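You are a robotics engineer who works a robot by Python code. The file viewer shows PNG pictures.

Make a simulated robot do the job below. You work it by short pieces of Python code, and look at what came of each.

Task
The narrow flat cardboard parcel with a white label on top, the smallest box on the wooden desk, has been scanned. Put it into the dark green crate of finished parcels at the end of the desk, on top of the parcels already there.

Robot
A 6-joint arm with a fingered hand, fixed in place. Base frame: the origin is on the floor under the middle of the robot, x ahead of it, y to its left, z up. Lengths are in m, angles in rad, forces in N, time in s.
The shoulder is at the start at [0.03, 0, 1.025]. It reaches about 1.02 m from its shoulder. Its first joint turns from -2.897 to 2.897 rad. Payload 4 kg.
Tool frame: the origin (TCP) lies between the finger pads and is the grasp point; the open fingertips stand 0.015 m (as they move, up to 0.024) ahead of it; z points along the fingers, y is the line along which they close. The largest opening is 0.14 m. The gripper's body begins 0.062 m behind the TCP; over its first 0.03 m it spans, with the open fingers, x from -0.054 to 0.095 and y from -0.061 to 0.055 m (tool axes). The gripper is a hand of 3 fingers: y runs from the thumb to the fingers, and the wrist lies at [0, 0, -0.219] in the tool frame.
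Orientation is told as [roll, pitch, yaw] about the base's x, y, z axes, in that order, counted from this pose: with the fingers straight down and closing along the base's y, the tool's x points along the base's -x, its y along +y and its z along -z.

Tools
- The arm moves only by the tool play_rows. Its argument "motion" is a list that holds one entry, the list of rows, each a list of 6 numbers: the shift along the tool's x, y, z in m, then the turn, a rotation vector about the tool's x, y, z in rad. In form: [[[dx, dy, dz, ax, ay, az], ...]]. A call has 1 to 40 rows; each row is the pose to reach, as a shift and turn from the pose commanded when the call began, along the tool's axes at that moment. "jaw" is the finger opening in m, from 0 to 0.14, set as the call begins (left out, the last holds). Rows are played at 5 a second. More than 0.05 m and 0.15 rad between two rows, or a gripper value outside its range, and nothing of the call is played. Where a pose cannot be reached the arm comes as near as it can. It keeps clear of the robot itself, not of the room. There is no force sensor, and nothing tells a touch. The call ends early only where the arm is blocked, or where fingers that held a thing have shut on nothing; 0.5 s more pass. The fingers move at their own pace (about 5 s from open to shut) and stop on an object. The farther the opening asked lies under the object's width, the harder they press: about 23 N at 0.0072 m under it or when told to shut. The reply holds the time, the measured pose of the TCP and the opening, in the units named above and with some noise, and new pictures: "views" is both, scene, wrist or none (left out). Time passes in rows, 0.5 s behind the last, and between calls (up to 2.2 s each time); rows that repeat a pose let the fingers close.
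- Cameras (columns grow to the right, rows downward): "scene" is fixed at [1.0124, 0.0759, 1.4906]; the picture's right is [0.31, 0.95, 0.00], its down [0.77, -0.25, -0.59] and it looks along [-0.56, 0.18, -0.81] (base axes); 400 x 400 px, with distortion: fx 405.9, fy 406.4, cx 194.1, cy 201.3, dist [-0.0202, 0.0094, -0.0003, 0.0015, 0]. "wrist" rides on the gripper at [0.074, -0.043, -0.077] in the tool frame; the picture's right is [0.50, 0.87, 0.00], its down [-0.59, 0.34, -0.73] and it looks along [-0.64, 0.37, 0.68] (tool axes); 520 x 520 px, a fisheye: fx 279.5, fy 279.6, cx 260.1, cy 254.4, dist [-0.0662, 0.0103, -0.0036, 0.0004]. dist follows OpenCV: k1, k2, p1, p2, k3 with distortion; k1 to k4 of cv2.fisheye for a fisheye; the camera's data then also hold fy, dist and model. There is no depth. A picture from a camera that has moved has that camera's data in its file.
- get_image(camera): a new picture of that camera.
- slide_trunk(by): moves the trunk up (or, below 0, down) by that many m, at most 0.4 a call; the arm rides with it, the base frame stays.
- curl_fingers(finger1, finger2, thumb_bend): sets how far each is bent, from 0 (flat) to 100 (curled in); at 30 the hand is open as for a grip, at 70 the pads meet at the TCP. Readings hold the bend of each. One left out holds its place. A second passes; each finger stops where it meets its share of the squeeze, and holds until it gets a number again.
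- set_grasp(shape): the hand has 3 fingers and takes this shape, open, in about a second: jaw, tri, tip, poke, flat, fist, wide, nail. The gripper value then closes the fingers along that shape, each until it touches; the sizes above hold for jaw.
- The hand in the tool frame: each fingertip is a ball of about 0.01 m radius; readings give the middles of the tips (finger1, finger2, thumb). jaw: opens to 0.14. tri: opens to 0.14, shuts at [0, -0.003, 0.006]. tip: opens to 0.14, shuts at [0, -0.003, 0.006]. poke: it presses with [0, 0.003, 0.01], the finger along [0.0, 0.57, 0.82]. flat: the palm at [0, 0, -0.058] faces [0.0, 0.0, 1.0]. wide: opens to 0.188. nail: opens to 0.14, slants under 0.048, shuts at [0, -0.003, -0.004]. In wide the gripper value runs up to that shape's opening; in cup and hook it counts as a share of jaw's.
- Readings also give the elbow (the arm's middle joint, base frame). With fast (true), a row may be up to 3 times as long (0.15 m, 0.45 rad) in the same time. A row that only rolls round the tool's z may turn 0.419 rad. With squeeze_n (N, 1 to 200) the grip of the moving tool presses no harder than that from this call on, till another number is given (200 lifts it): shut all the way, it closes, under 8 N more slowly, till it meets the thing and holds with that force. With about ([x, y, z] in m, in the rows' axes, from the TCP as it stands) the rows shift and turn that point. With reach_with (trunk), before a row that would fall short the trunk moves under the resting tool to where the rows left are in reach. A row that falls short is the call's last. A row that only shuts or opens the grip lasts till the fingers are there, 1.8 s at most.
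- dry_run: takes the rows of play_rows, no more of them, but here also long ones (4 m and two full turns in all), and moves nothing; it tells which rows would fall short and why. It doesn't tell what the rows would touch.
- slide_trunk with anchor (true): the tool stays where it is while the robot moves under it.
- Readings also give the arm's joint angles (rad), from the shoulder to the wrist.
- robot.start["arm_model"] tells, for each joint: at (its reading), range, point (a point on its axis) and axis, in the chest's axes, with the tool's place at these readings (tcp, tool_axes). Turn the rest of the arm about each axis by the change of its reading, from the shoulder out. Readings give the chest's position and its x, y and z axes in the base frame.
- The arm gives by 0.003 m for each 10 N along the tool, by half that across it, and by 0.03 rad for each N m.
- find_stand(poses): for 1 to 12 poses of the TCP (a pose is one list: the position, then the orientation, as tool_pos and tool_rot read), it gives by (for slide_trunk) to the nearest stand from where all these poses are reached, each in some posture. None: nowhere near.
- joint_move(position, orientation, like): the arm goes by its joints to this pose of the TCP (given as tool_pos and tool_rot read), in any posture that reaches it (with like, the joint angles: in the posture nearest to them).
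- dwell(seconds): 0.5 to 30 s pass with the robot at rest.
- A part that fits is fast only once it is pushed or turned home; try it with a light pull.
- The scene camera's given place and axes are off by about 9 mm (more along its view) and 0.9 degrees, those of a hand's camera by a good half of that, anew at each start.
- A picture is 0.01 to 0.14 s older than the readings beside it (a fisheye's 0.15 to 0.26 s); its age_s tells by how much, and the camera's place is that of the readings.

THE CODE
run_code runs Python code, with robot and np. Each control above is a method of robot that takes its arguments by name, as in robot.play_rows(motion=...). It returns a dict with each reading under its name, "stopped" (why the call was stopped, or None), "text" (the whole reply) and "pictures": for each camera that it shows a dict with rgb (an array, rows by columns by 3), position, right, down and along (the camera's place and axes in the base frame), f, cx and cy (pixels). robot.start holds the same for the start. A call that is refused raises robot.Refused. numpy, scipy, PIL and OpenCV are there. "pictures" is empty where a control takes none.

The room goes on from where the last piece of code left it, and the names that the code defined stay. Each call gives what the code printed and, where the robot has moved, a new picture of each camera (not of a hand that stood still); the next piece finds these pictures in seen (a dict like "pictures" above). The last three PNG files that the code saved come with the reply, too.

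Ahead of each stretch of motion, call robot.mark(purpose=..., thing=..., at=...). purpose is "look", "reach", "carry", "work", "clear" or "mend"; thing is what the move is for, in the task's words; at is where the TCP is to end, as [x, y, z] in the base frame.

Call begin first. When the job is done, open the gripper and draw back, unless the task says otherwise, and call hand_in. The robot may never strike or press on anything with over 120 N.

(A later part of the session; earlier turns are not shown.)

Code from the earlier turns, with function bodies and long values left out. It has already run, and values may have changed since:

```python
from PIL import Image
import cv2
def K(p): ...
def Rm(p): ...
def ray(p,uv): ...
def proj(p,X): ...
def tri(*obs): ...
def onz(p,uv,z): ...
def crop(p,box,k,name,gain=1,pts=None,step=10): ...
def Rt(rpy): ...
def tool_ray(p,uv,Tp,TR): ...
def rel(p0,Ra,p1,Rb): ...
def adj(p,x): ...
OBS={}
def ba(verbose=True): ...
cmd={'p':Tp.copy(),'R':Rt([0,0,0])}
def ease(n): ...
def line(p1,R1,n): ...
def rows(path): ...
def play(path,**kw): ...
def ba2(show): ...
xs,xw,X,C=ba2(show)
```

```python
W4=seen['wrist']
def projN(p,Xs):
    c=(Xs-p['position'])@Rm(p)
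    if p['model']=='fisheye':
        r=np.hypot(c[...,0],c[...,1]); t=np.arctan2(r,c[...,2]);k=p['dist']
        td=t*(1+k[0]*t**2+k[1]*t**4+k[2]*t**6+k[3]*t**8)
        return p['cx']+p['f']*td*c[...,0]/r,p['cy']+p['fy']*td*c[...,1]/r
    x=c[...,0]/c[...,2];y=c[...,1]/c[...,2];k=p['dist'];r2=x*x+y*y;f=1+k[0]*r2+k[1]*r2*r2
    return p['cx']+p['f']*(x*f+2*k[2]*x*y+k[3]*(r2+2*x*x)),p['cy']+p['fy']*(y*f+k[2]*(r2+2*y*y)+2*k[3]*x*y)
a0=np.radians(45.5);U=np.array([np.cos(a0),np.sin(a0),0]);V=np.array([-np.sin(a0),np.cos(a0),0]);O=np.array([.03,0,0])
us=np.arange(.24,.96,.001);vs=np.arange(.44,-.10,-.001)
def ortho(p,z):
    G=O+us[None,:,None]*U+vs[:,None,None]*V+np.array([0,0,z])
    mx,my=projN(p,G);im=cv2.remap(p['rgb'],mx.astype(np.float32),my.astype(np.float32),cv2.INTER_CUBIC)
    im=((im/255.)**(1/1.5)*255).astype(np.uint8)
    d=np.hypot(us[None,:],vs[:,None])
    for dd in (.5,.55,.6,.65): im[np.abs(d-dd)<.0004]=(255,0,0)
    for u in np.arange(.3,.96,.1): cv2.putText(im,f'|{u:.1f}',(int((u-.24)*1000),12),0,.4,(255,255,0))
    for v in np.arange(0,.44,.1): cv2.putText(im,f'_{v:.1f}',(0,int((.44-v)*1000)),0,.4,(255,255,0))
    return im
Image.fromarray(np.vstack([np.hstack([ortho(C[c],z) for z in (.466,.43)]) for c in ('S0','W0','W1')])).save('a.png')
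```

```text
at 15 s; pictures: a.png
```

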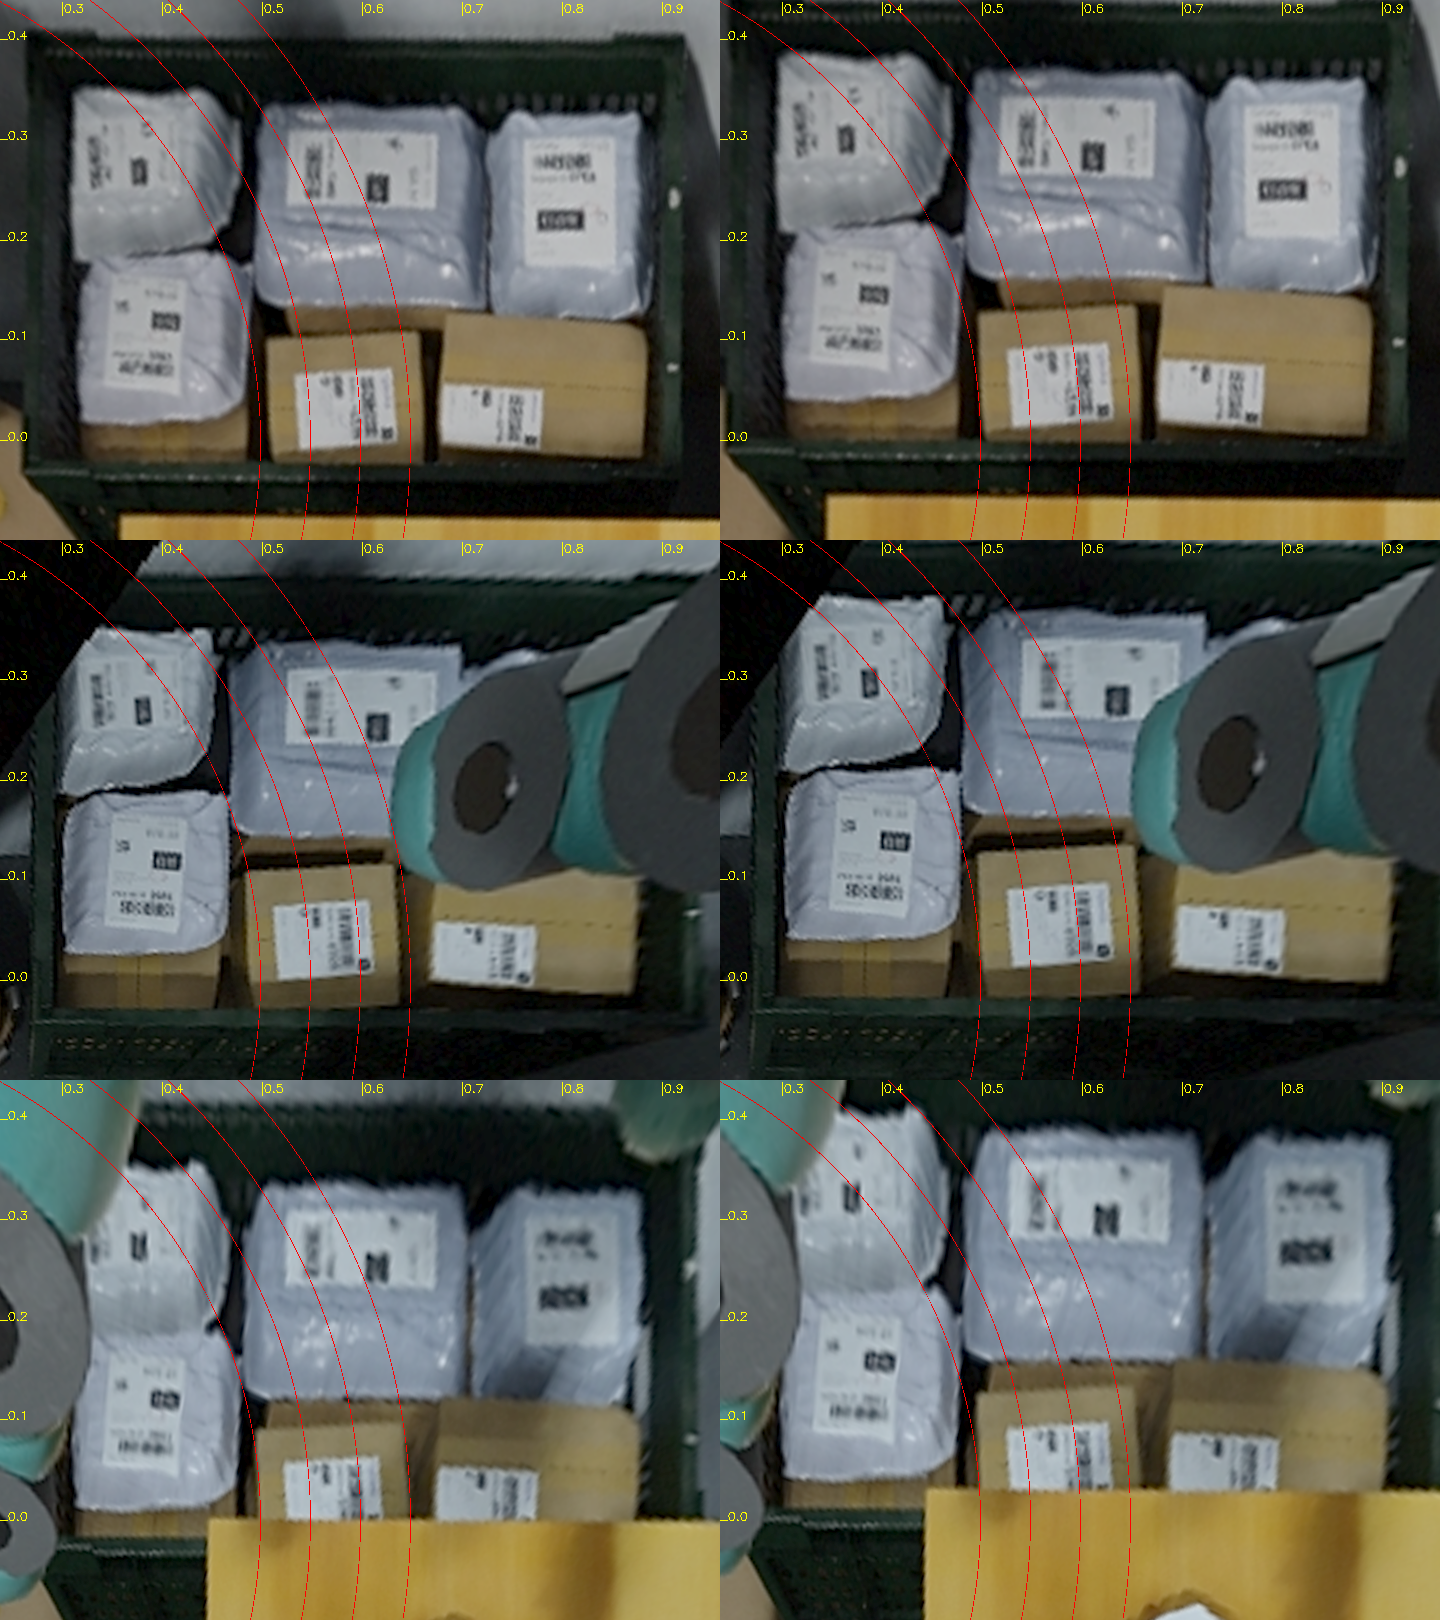

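```python
def cyl(az,d,z): return np.array([.03+d*np.cos(az),d*np.sin(az),z])
p0=cmd['p'];az0=np.arctan2(p0[1],p0[0]-.03);d0=np.hypot(p0[0]-.03,p0[1])
az1=a0+np.arctan2(.070,.535);yaw1=np.radians(131)
B=np.array([[az0,d0,p0[2]],[.75,.57,.865],[az1,.541,.85],[az1,.541,.575]])
t=np.linspace(0,1,400)[:,None];Q=(1-t)**3*B[0]+3*t*(1-t)**2*B[1]+3*t*t*(1-t)*B[2]+t**3*B[3]
PP=np.array([cyl(*q) for q in Q]);L=np.r_[0,np.cumsum(np.linalg.norm(np.diff(PP,axis=0),axis=1))]
path=[]
for u in ease(19):
    q=np.array([np.interp(u*L[-1],L,Q[:,i]) for i in range(3)])
    path.append((cyl(*q),Rt([0,0,1.387+(yaw1-1.387)*(q[0]-az0)/(az1-az0)])))
print(L[-1],[(round(float((p-O)@V),3),round(float(p[2]),3)) for p,_ in path])
dr=robot.dry_run(motion=[rows(path+[(cyl(az1,.541,.519),path[-1][1])])])['text'];print(dr)
if dr.startswith('every row'):
    robot.mark(purpose='carry',thing='narrow flat cardboard parcel',at=[float(x) for x in cyl(az1,.541,.495)])
    r5=play(path)
```

```text
0.6187104386525115 [(-0.333, 0.846), (-0.314, 0.847), (-0.289, 0.848), (-0.26, 0.85), (-0.227, 0.851), (-0.19, 0.851), (-0.15, 0.85), (-0.108, 0.847), (-0.066, 0.84), (-0.026, 0.827), (0.009, 0.804), (0.035, 0.772), (0.051, 0.736), (0.061, 0.7), (0.066, 0.666), (0.068, 0.636), (0.07, 0.61), (0.07, 0.59), (0.07, 0.575)]
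every row is in reach
fingertips at the last pose, as now bent (base frame): [[0.364, 0.389, 0.514], [0.314, 0.446, 0.514], [0.407, 0.476, 0.514]]
clock: 19.5
tool_pos: [0.3527, 0.4323, 0.5751]
tool_rot: [0.002, 0.004, 2.289]
width: 0.0898
shape: jaw
bend: [51.0, 51.0, 39.0]
fingertips: [[0.0389, 0.0217, 0.0043], [-0.0378, 0.0219, 0.0053], [-0.0002, -0.0675, 0.0053]]
joint angles: [-0.929, 1.309, 0.0, 2.876, 0.0, 1.574, -2.93]
elbow: [0.2403, 0.2795, 1.121]
joints allow a turn about the tool's z of: [5.934, 0.0]
trunk travel left (down, up): [-0.024, 0.566]
chest position: [0.0003, 0.0015, 1.0254]
chest axes: [[1.0, 0.0, -0.0003], [0.0, 1.0, -0.0004], [0.0003, 0.0004, 1.0]]
at 19 s; pictures: scene, wrist
```

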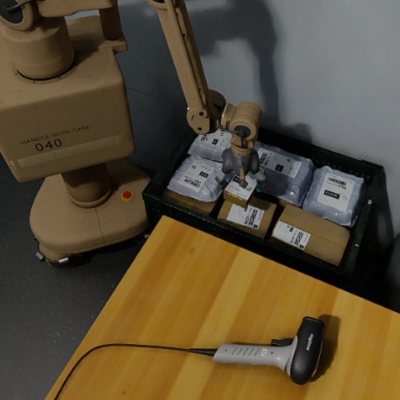

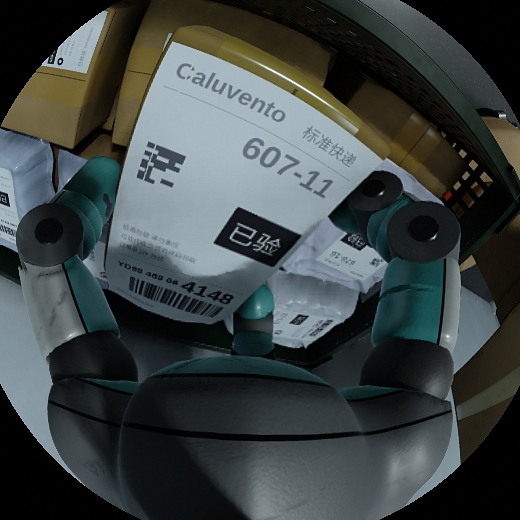

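```python
W5=seen['wrist'];S5=seen['scene'];W5c=adj(W5,xw)
ks=[k for k in X if k[:3] in('box','bag','rim')]
for k in ks:print(k,proj(W5c,X[k]))
crop(W5,(0,0,260,260),5,'a.png',1.8,pts=[proj(W5c,X[k]) for k in ks])
crop(W5,(240,0,520,380),4,'b.png',2.0,pts=[proj(W5c,X[k]) for k in ks])
crop(S5,(190,130,320,250),9,'c.png',1.6)
```

```text
box2 lab1 [253.9387 144.2806]
box2 lab2 [144.9994 113.8995]
box2 lab3 [168.3475  32.8103]
box2 lab4 [292.2083  68.0939]
box2 c1 [264.8294 187.6906]
box2 c2 [111.9499 142.2599]
box3 lab1 [86.2652 75.8254]
box3 lab2 [13.1899 63.0313]
box3 lab3 [30.8048  5.7464]
box3 lab4 [113.5117  10.8222]
box3 c [-16.2749  15.258 ]
bag1 blk [353.8333 240.2803]
bag1 qr [374.4124 261.9837]
bag2 blk [298.3435 319.837 ]
bag3 blk [118.2747 257.6471]
bag3 qr [104.5474 275.5468]
bag3 l1 [180.4072 303.8268]
bag3 l2 [196.6836 273.1182]
bag3 l3 [ 77.5371 269.579 ]
rim near [521.7817 200.1038]
rim spot [-56.3649  80.2511]
bag4 blk [ -3.074  195.0568]
rim spot2 [-47.727  191.0175]
at 19 s; pictures: a.png, b.png, c.png
```

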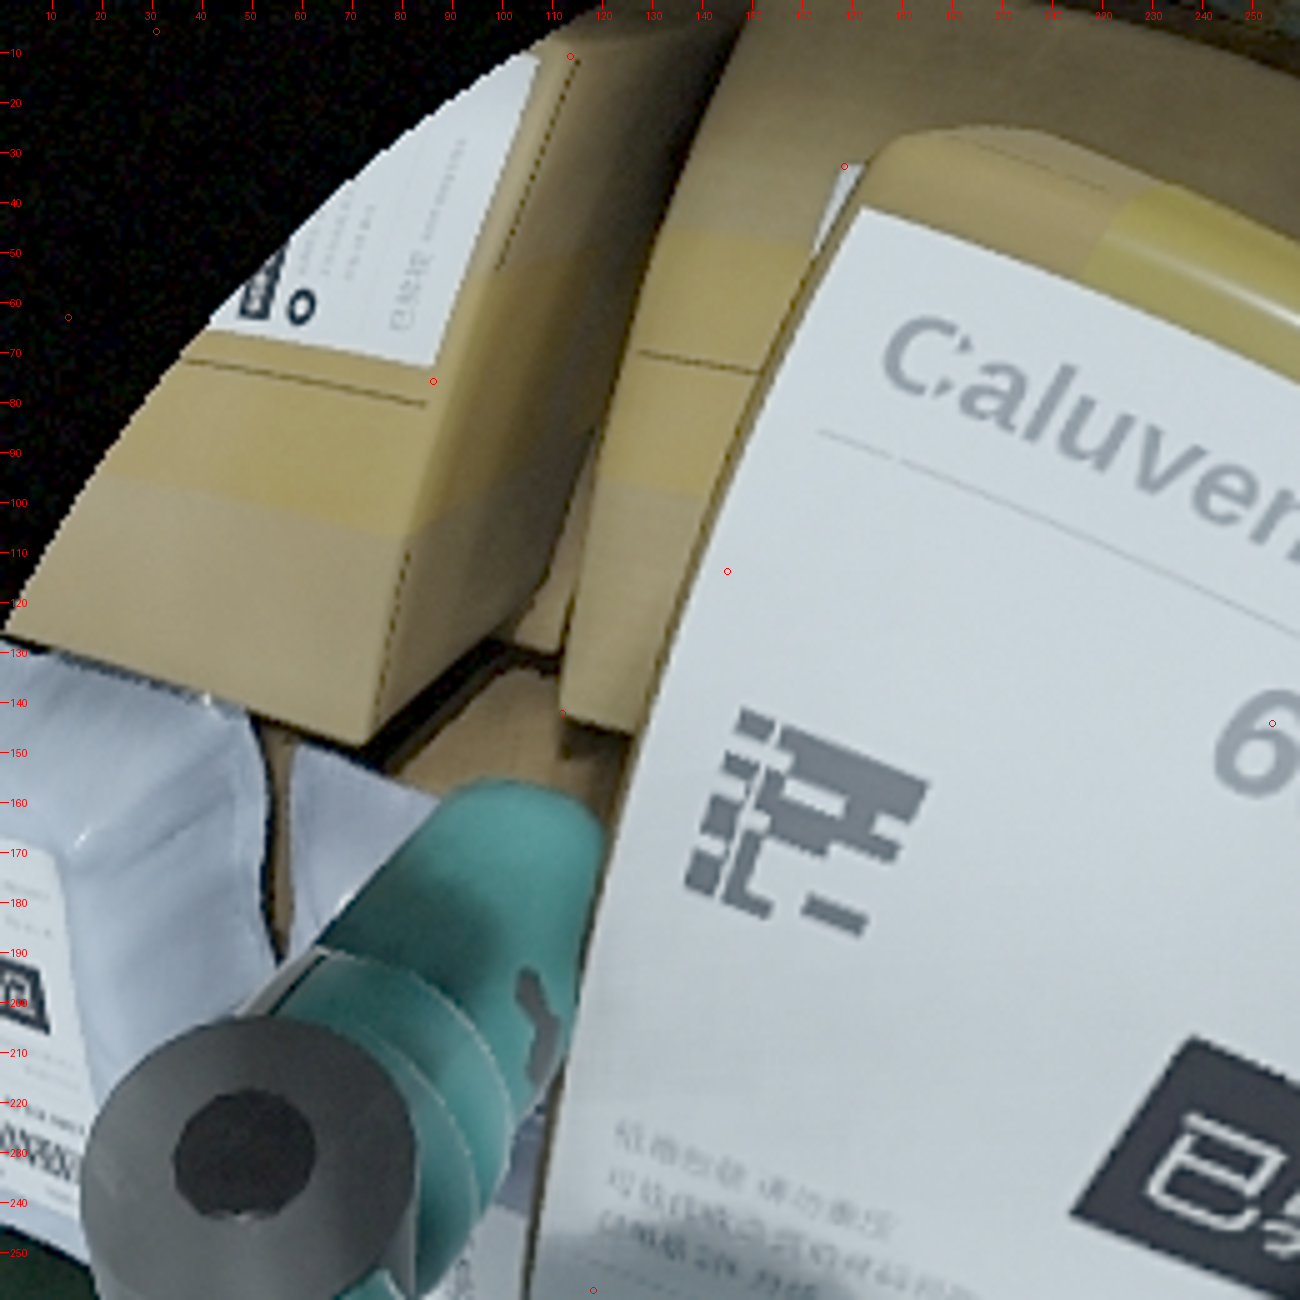

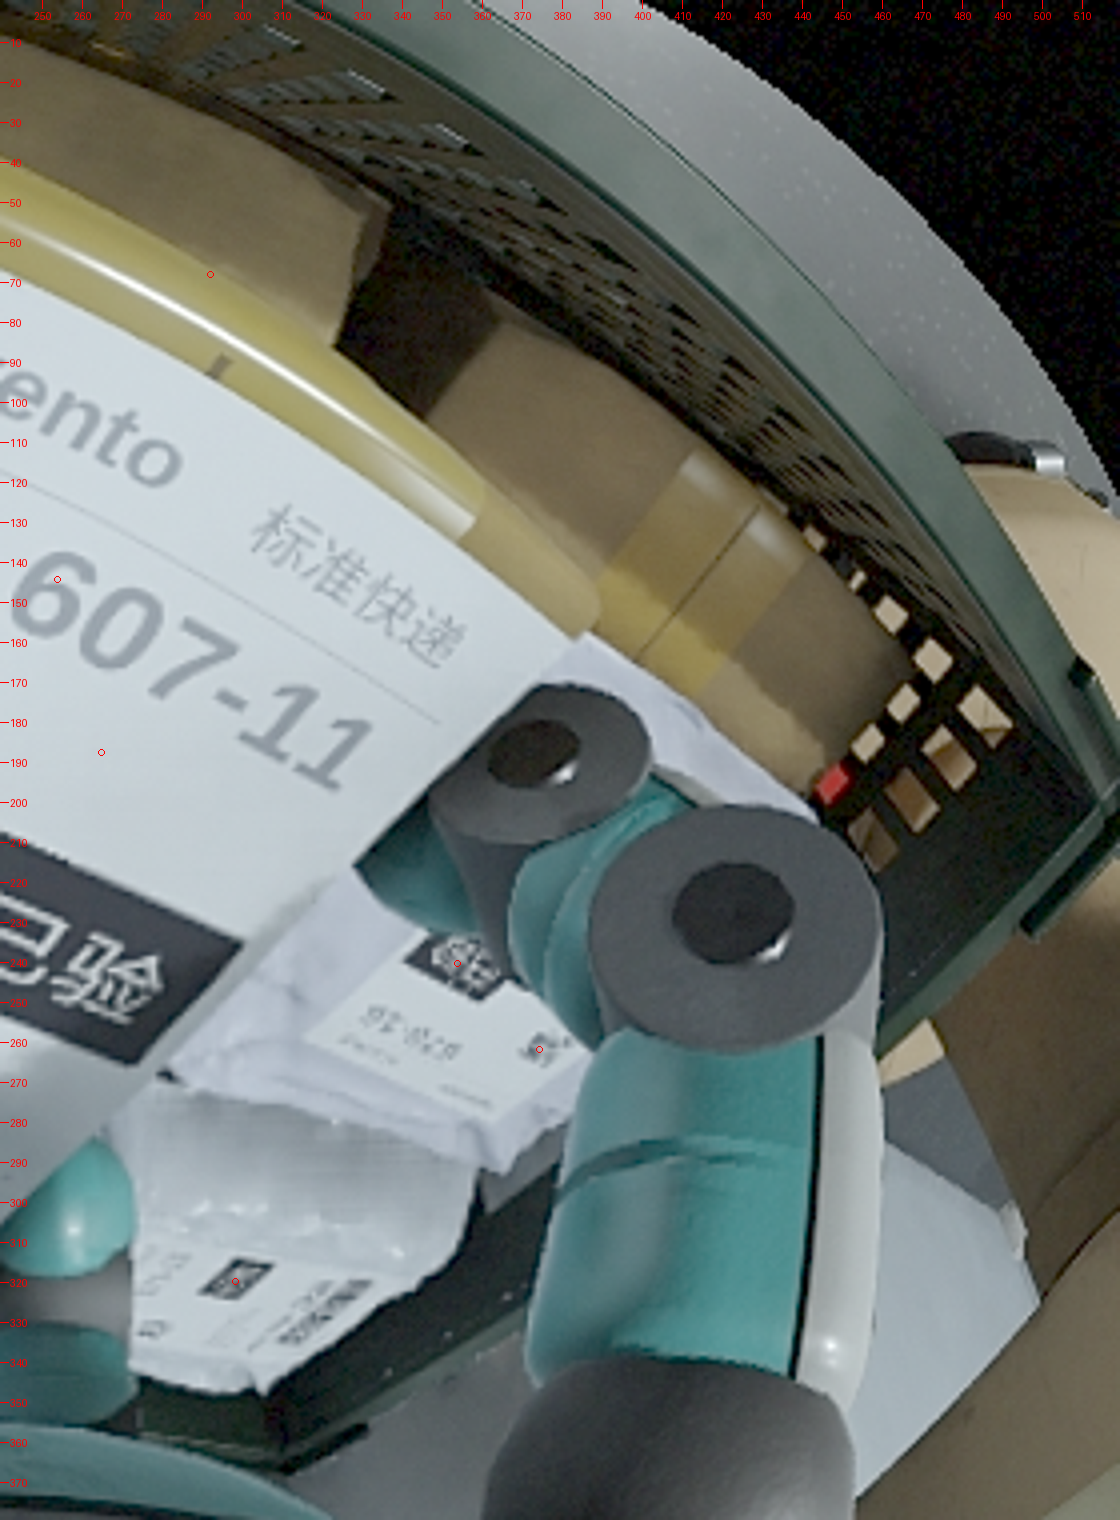

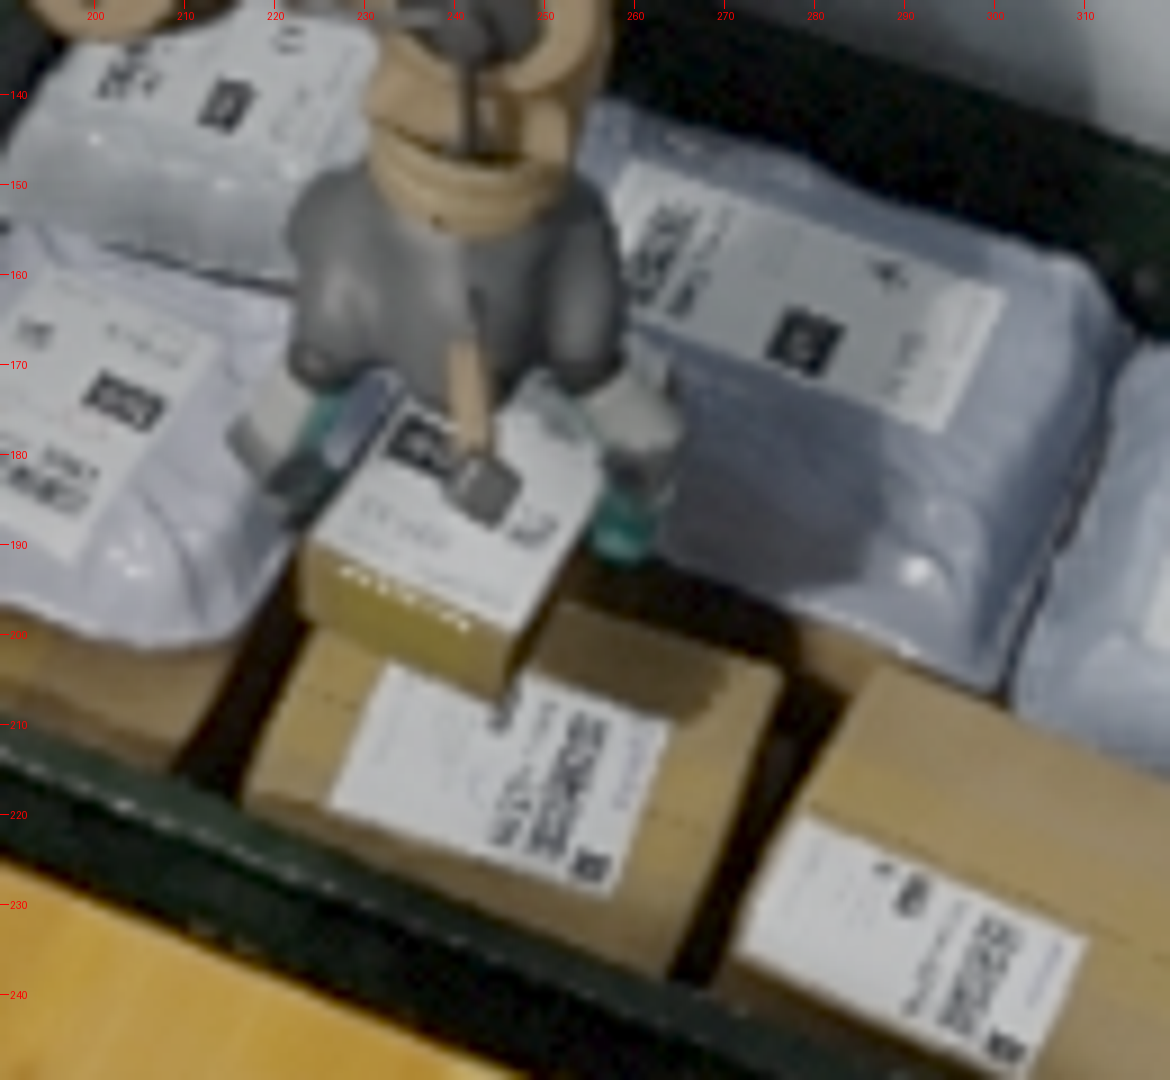

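```python
def uvz(Y): return np.array([(Y-O)@U,(Y-O)@V,Y[2]])
wall=[uvz(onz(W5c,uv,.489)) for uv in [(320,0),(380,48),(430,96),(470,143)]];print(wall)
print('box2 corner',uvz(onz(W5c,(336,50),.43)))
tgt=cyl(az1-0.006,.540,.5185)
cor=[uvz(tgt+cmd['R']@np.array([x,y,.037])) for x in(.067,-.070) for y in(-.0585,.0135)];print(cor)
gap=min(c[1] for c in cor)-max(w[1] for w in wall);print('gap',gap)
path=line(tgt,cmd['R'],4)
dr=robot.dry_run(motion=[rows(path)])['text'];print(dr)
if gap>0.012 and dr.startswith('every row'):
    robot.mark(purpose='carry',thing='narrow flat cardboard parcel',at=[float(tgt[0]),float(tgt[1]),0.4945])
    play(path)
    r6=robot.slide_trunk(by=-0.024);print(r6['text'])
    cmd['p']=cmd['p']+np.array([0,0,-.024])
```

```text
[array([ 0.5493, -0.0401,  0.489 ]), array([ 0.5046, -0.0338,  0.489 ]), array([ 0.4566, -0.0309,  0.489 ]), array([ 0.3993, -0.0297,  0.489 ])]
box2 corner [ 0.5101 -0.0197  0.43  ]
[array([ 0.5889, -0.0045,  0.4815]), array([0.5171, 0.0011, 0.4815]), array([0.5997, 0.132 , 0.4815]), array([0.5279, 0.1377, 0.4815])]
gap 0.025186478227797526
every row is in reach
fingertips at the last pose, as now bent (base frame): [[0.366, 0.386, 0.514], [0.316, 0.443, 0.514], [0.409, 0.474, 0.514]]
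clock: 20.6
tool_pos: [0.3573, 0.4295, 0.5196]
tool_rot: [0.002, 0.004, 2.289]
width: 0.0898
shape: jaw
bend: [51.0, 51.0, 39.0]
fingertips: [[0.0389, 0.0217, 0.0043], [-0.0378, 0.0219, 0.0053], [-0.0002, -0.0675, 0.0053]]
joint angles: [-0.92, 1.459, 0.0, 2.908, 0.0, 1.574, -2.939]
elbow: [0.249, 0.2885, 1.0648]
joints allow a turn about the tool's z of: [5.934, 0.0]
trunk travel left (down, up): [-0.024, 0.566]
chest position: [0.0003, 0.0015, 1.0254]
chest axes: [[1.0, 0.0, -0.0003], [0.0, 1.0, -0.0003], [0.0003, 0.0003, 1.0]]
clock: 21.6
tool_pos: [0.3574, 0.4286, 0.4947]
tool_rot: [0.002, 0.004, 2.289]
width: 0.0898
shape: jaw
bend: [51.0, 51.0, 39.0]
fingertips: [[0.0389, 0.0217, 0.0043], [-0.0378, 0.0219, 0.0053], [-0.0002, -0.0675, 0.0053]]
joint angles: [-0.92, 1.452, 0.0, 2.908, 0.0, 1.574, -2.939]
elbow: [0.2494, 0.2862, 1.0417]
trunk travel left (down, up): [0.0, 0.59]
chest position: [0.0006, -0.0001, 0.9994]
chest axes: [[1.0, 0.0, -0.0003], [0.0, 1.0, -0.0004], [0.0003, 0.0004, 1.0]]
at 22 s; pictures: scene, wrist
```

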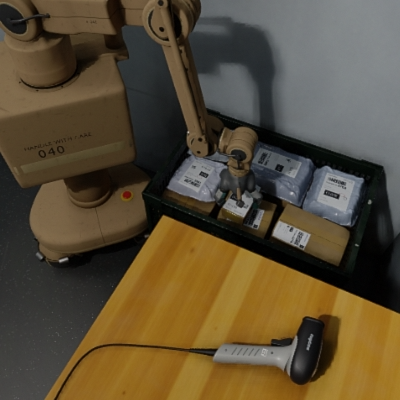

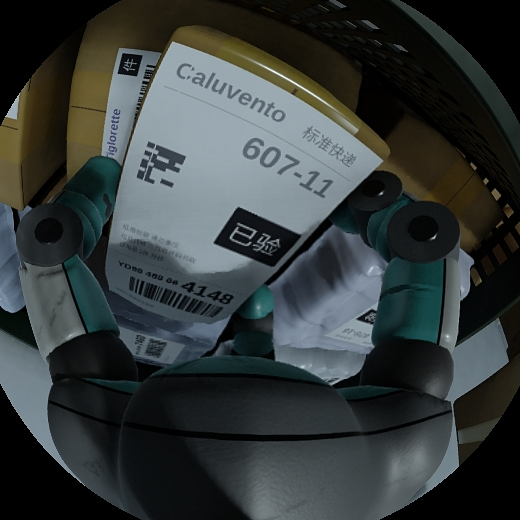

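```python
for dz in (.005,.004,.003):
    path=[(cmd['p']-np.array([0,0,dz]),cmd['R'])]
    dr=robot.dry_run(motion=[rows(path)])['text'];print(dz,dr)
    if dr.startswith('every row'):
        robot.mark(purpose='carry',thing='narrow flat cardboard parcel',at=[float(x) for x in path[0][0]])
        play(path);break
robot.mark(purpose='clear',thing='narrow flat cardboard parcel',at=[float(x) for x in cmd['p']])
r7=play([(cmd['p'],cmd['R'])],jaw=0.128)
```

```text
0.005 would fall short: row 1 (row 1: joint 2, 3 at its end (1 is at the shoulder); short by 0.004 m and 0.0 rad; no clear posture reaches the last pose from here; with reach_with the robot looks for a place from which the rows are in reach)
fingertips at the last pose, as now bent (base frame): [[0.365, 0.385, 0.485], [0.315, 0.443, 0.485], [0.408, 0.473, 0.485]]
0.004 would fall short: row 1 (row 1: joint 2, 3 at its end (1 is at the shoulder); short by 0.003 m and 0.0 rad; no clear posture reaches the last pose from here; with reach_with the robot looks for a place from which the rows are in reach)
fingertips at the last pose, as now bent (base frame): [[0.365, 0.385, 0.486], [0.315, 0.443, 0.486], [0.408, 0.473, 0.486]]
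0.003 every row is in reach
fingertips at the last pose, as now bent (base frame): [[0.365, 0.385, 0.487], [0.315, 0.443, 0.487], [0.408, 0.473, 0.487]]
clock: 22.3
tool_pos: [0.3559, 0.4283, 0.4939]
tool_rot: [0.002, 0.004, 2.289]
width: 0.0898
shape: jaw
bend: [51.0, 51.0, 39.0]
fingertips: [[0.0389, 0.0217, 0.0043], [-0.0378, 0.0219, 0.0053], [-0.0002, -0.0675, 0.0053]]
joint angles: [-0.92, 1.456, 0.0, 2.908, 0.0, 1.574, -2.939]
elbow: [0.2484, 0.286, 1.0433]
joints allow a turn about the tool's z of: [0.0, 0.0]
trunk travel left (down, up): [0.0, 0.59]
chest position: [0.0005, -0.0002, 0.9994]
chest axes: [[1.0, 0.0, -0.0002], [0.0, 1.0, -0.0003], [0.0002, 0.0003, 1.0]]
clock: 23.9
tool_pos: [0.3559, 0.4283, 0.4943]
tool_rot: [0.002, 0.004, 2.289]
width: 0.1334
shape: jaw
bend: [34.0, 34.0, 30.0]
fingertips: [[0.0638, 0.0372, 0.0056], [-0.0641, 0.0366, 0.0063], [0.0004, -0.0808, 0.0057]]
joint angles: [-0.92, 1.454, 0.0, 2.908, 0.0, 1.573, -2.939]
elbow: [0.2484, 0.286, 1.0433]
joints allow a turn about the tool's z of: [0.0, 0.0]
trunk travel left (down, up): [0.0, 0.59]
chest position: [0.0005, -0.0002, 0.9994]
chest axes: [[1.0, 0.0, -0.0002], [0.0, 1.0, -0.0003], [0.0002, 0.0003, 1.0]]
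at 24 s; pictures: scene, wrist
```

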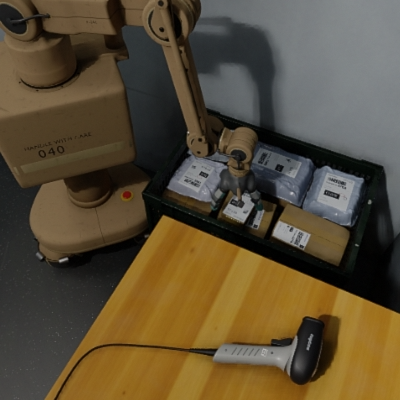

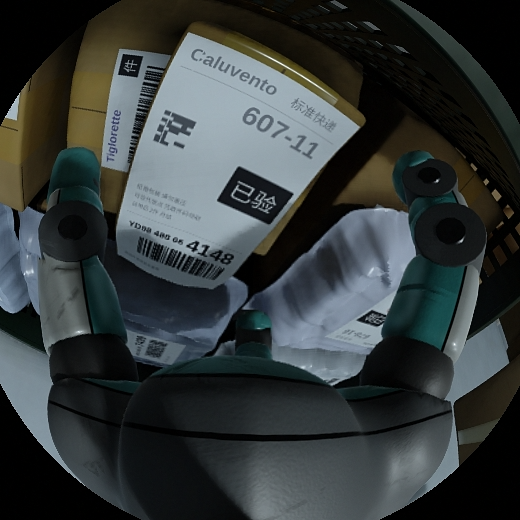

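```python
up=cyl(az1-0.006,.545,.70)
path=line(up,cmd['R'],7)
dr=robot.dry_run(motion=[rows(path)])['text'];print(dr)
if dr.startswith('every row'):
    robot.mark(purpose='clear',thing='narrow flat cardboard parcel',at=[float(x) for x in up])
    r8=play(path,jaw=0.14,views='both')
    S8=r8['pictures']['scene'];W8=r8['pictures']['wrist']
    crop(S8,(135,95,395,290),5,'a.png',1.6,pts=[OBS[k]['S0'] for k in ks])
    crop(W8,(0,0,520,400),3,'b.png',1.6,pts=[proj(adj(W8,xw),X[k]) for k in ks],step=20)
```

```text
every row is in reach
fingertips at the last pose, as now bent (base frame): [[0.374, 0.36, 0.694], [0.29, 0.457, 0.694], [0.421, 0.486, 0.694]]
clock: 26.0
tool_pos: [0.3619, 0.4317, 0.6997]
tool_rot: [0.002, 0.004, 2.289]
width: 0.1398
shape: jaw
bend: [30.0, 29.0, 30.0]
fingertips: [[0.0704, 0.0402, 0.0043], [-0.07, 0.0403, 0.0059], [0.0004, -0.0808, 0.0057]]
joint angles: [-0.918, 0.923, 0.0, 2.669, 0.0, 1.573, -2.941]
elbow: [0.2089, 0.2343, 1.2156]
joints allow a turn about the tool's z of: [5.934, 0.0]
trunk travel left (down, up): [0.0, 0.59]
chest position: [0.0005, -0.0002, 0.9994]
chest axes: [[1.0, 0.0, -0.0002], [0.0, 1.0, -0.0003], [0.0002, 0.0003, 1.0]]
at 26 s; pictures: scene, wrist, a.png, b.png
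```

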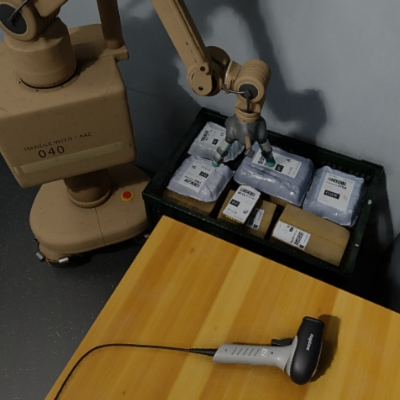

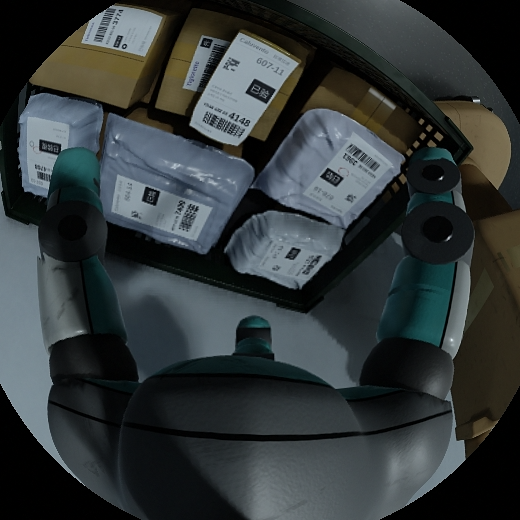

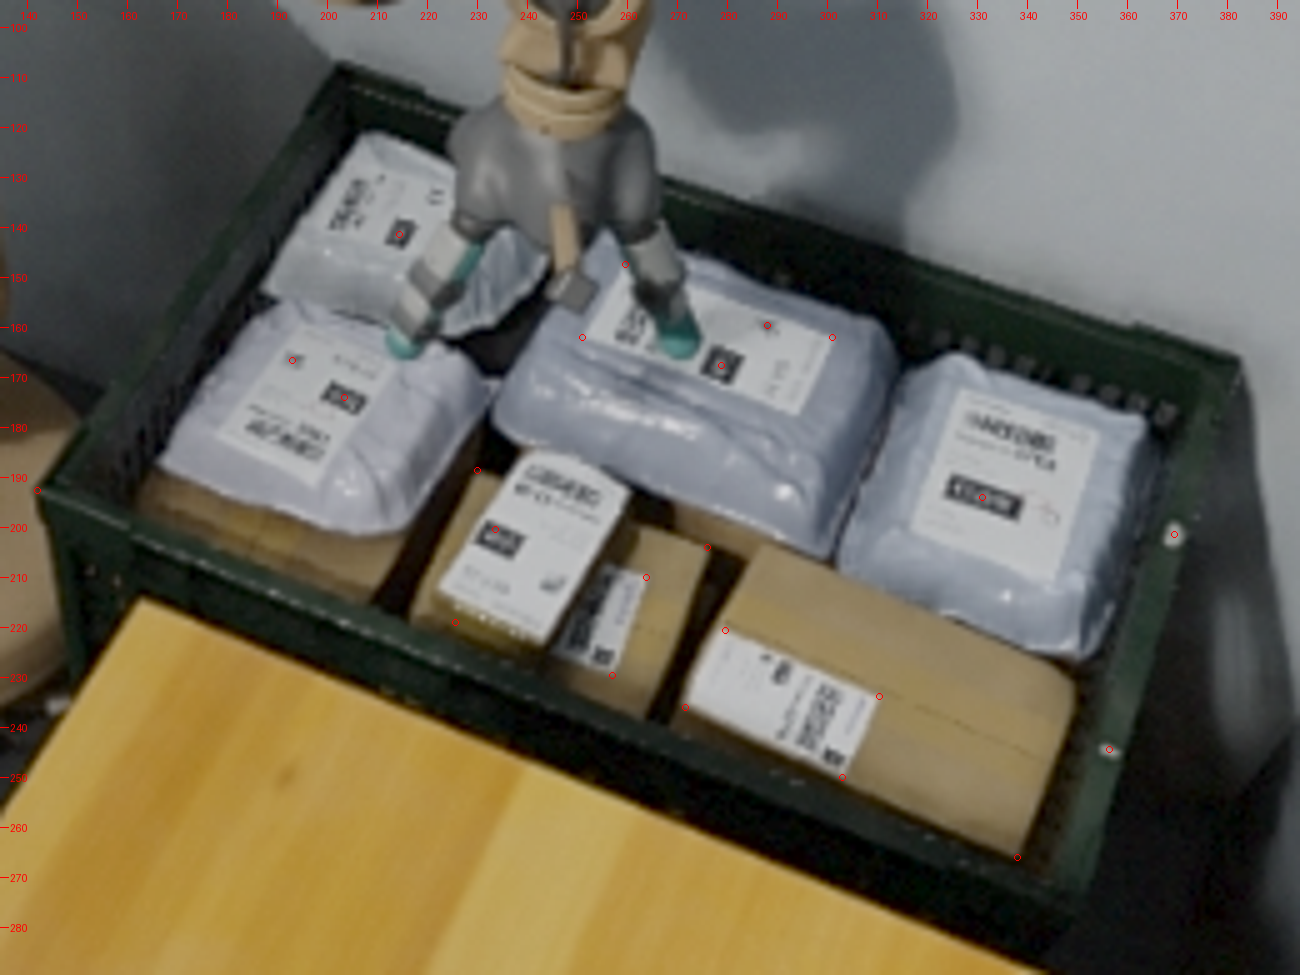

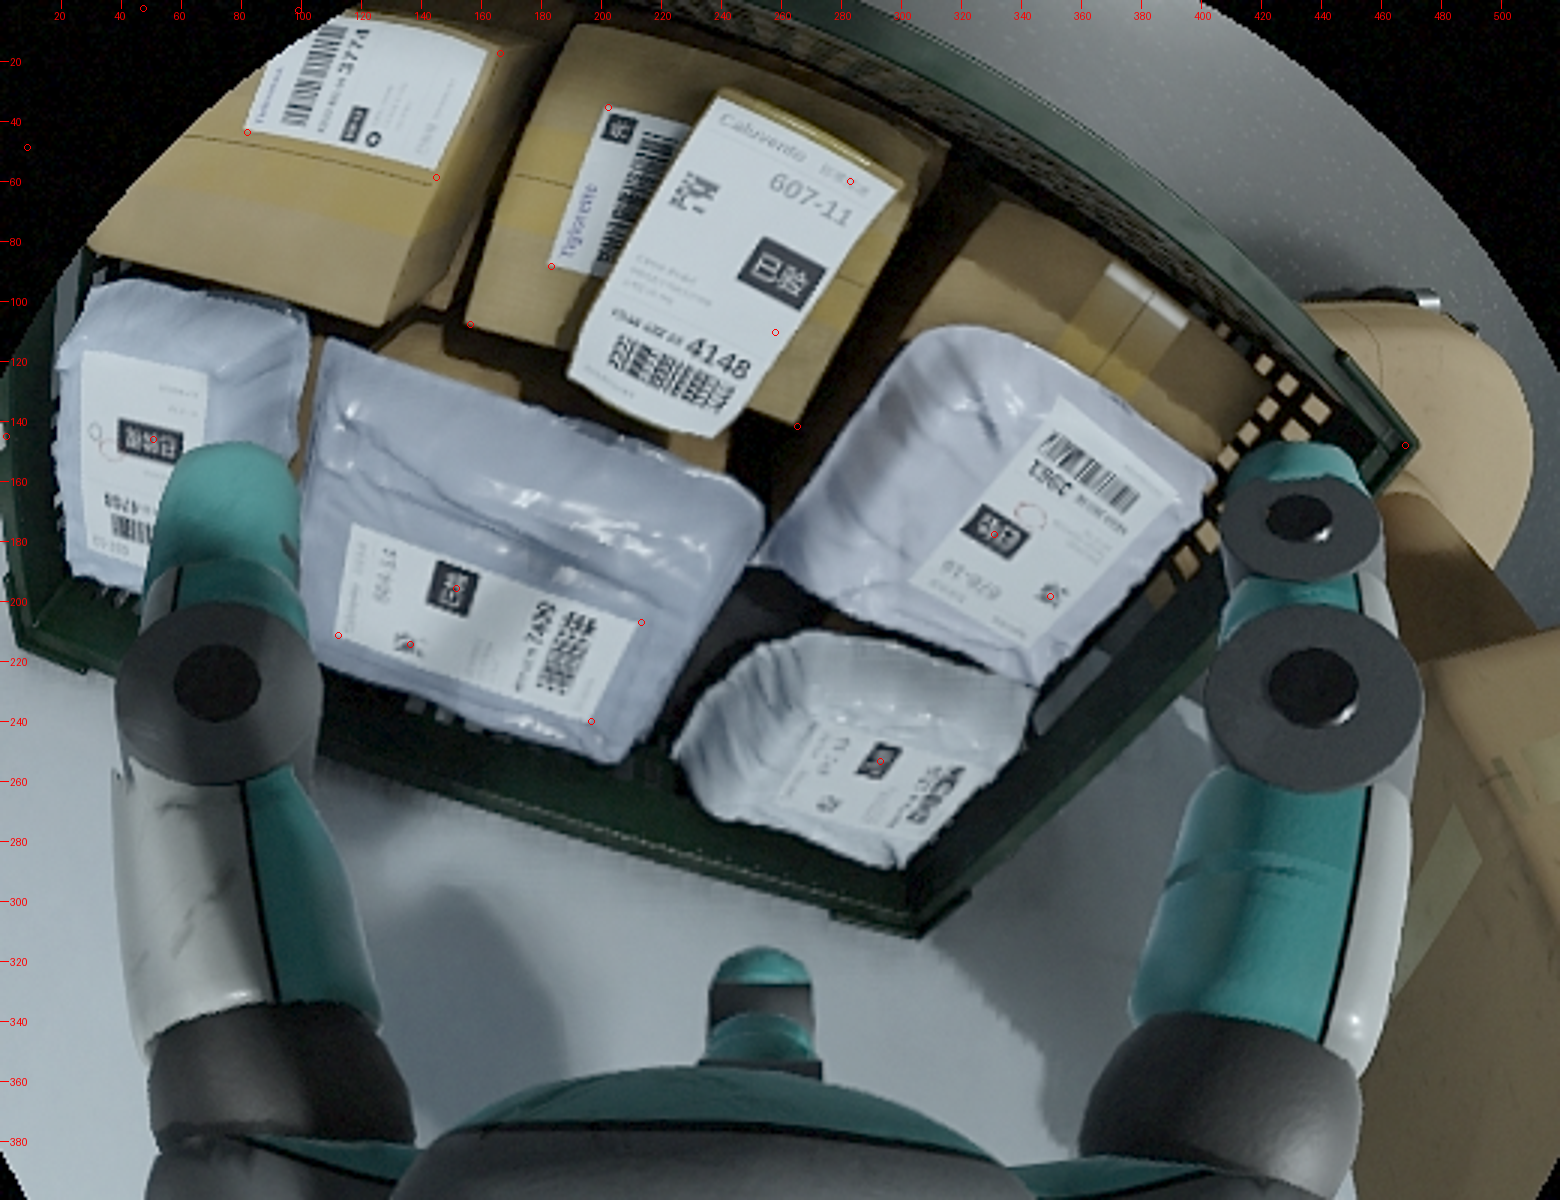

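Request:
hand_in()

```text
Handed in.
```

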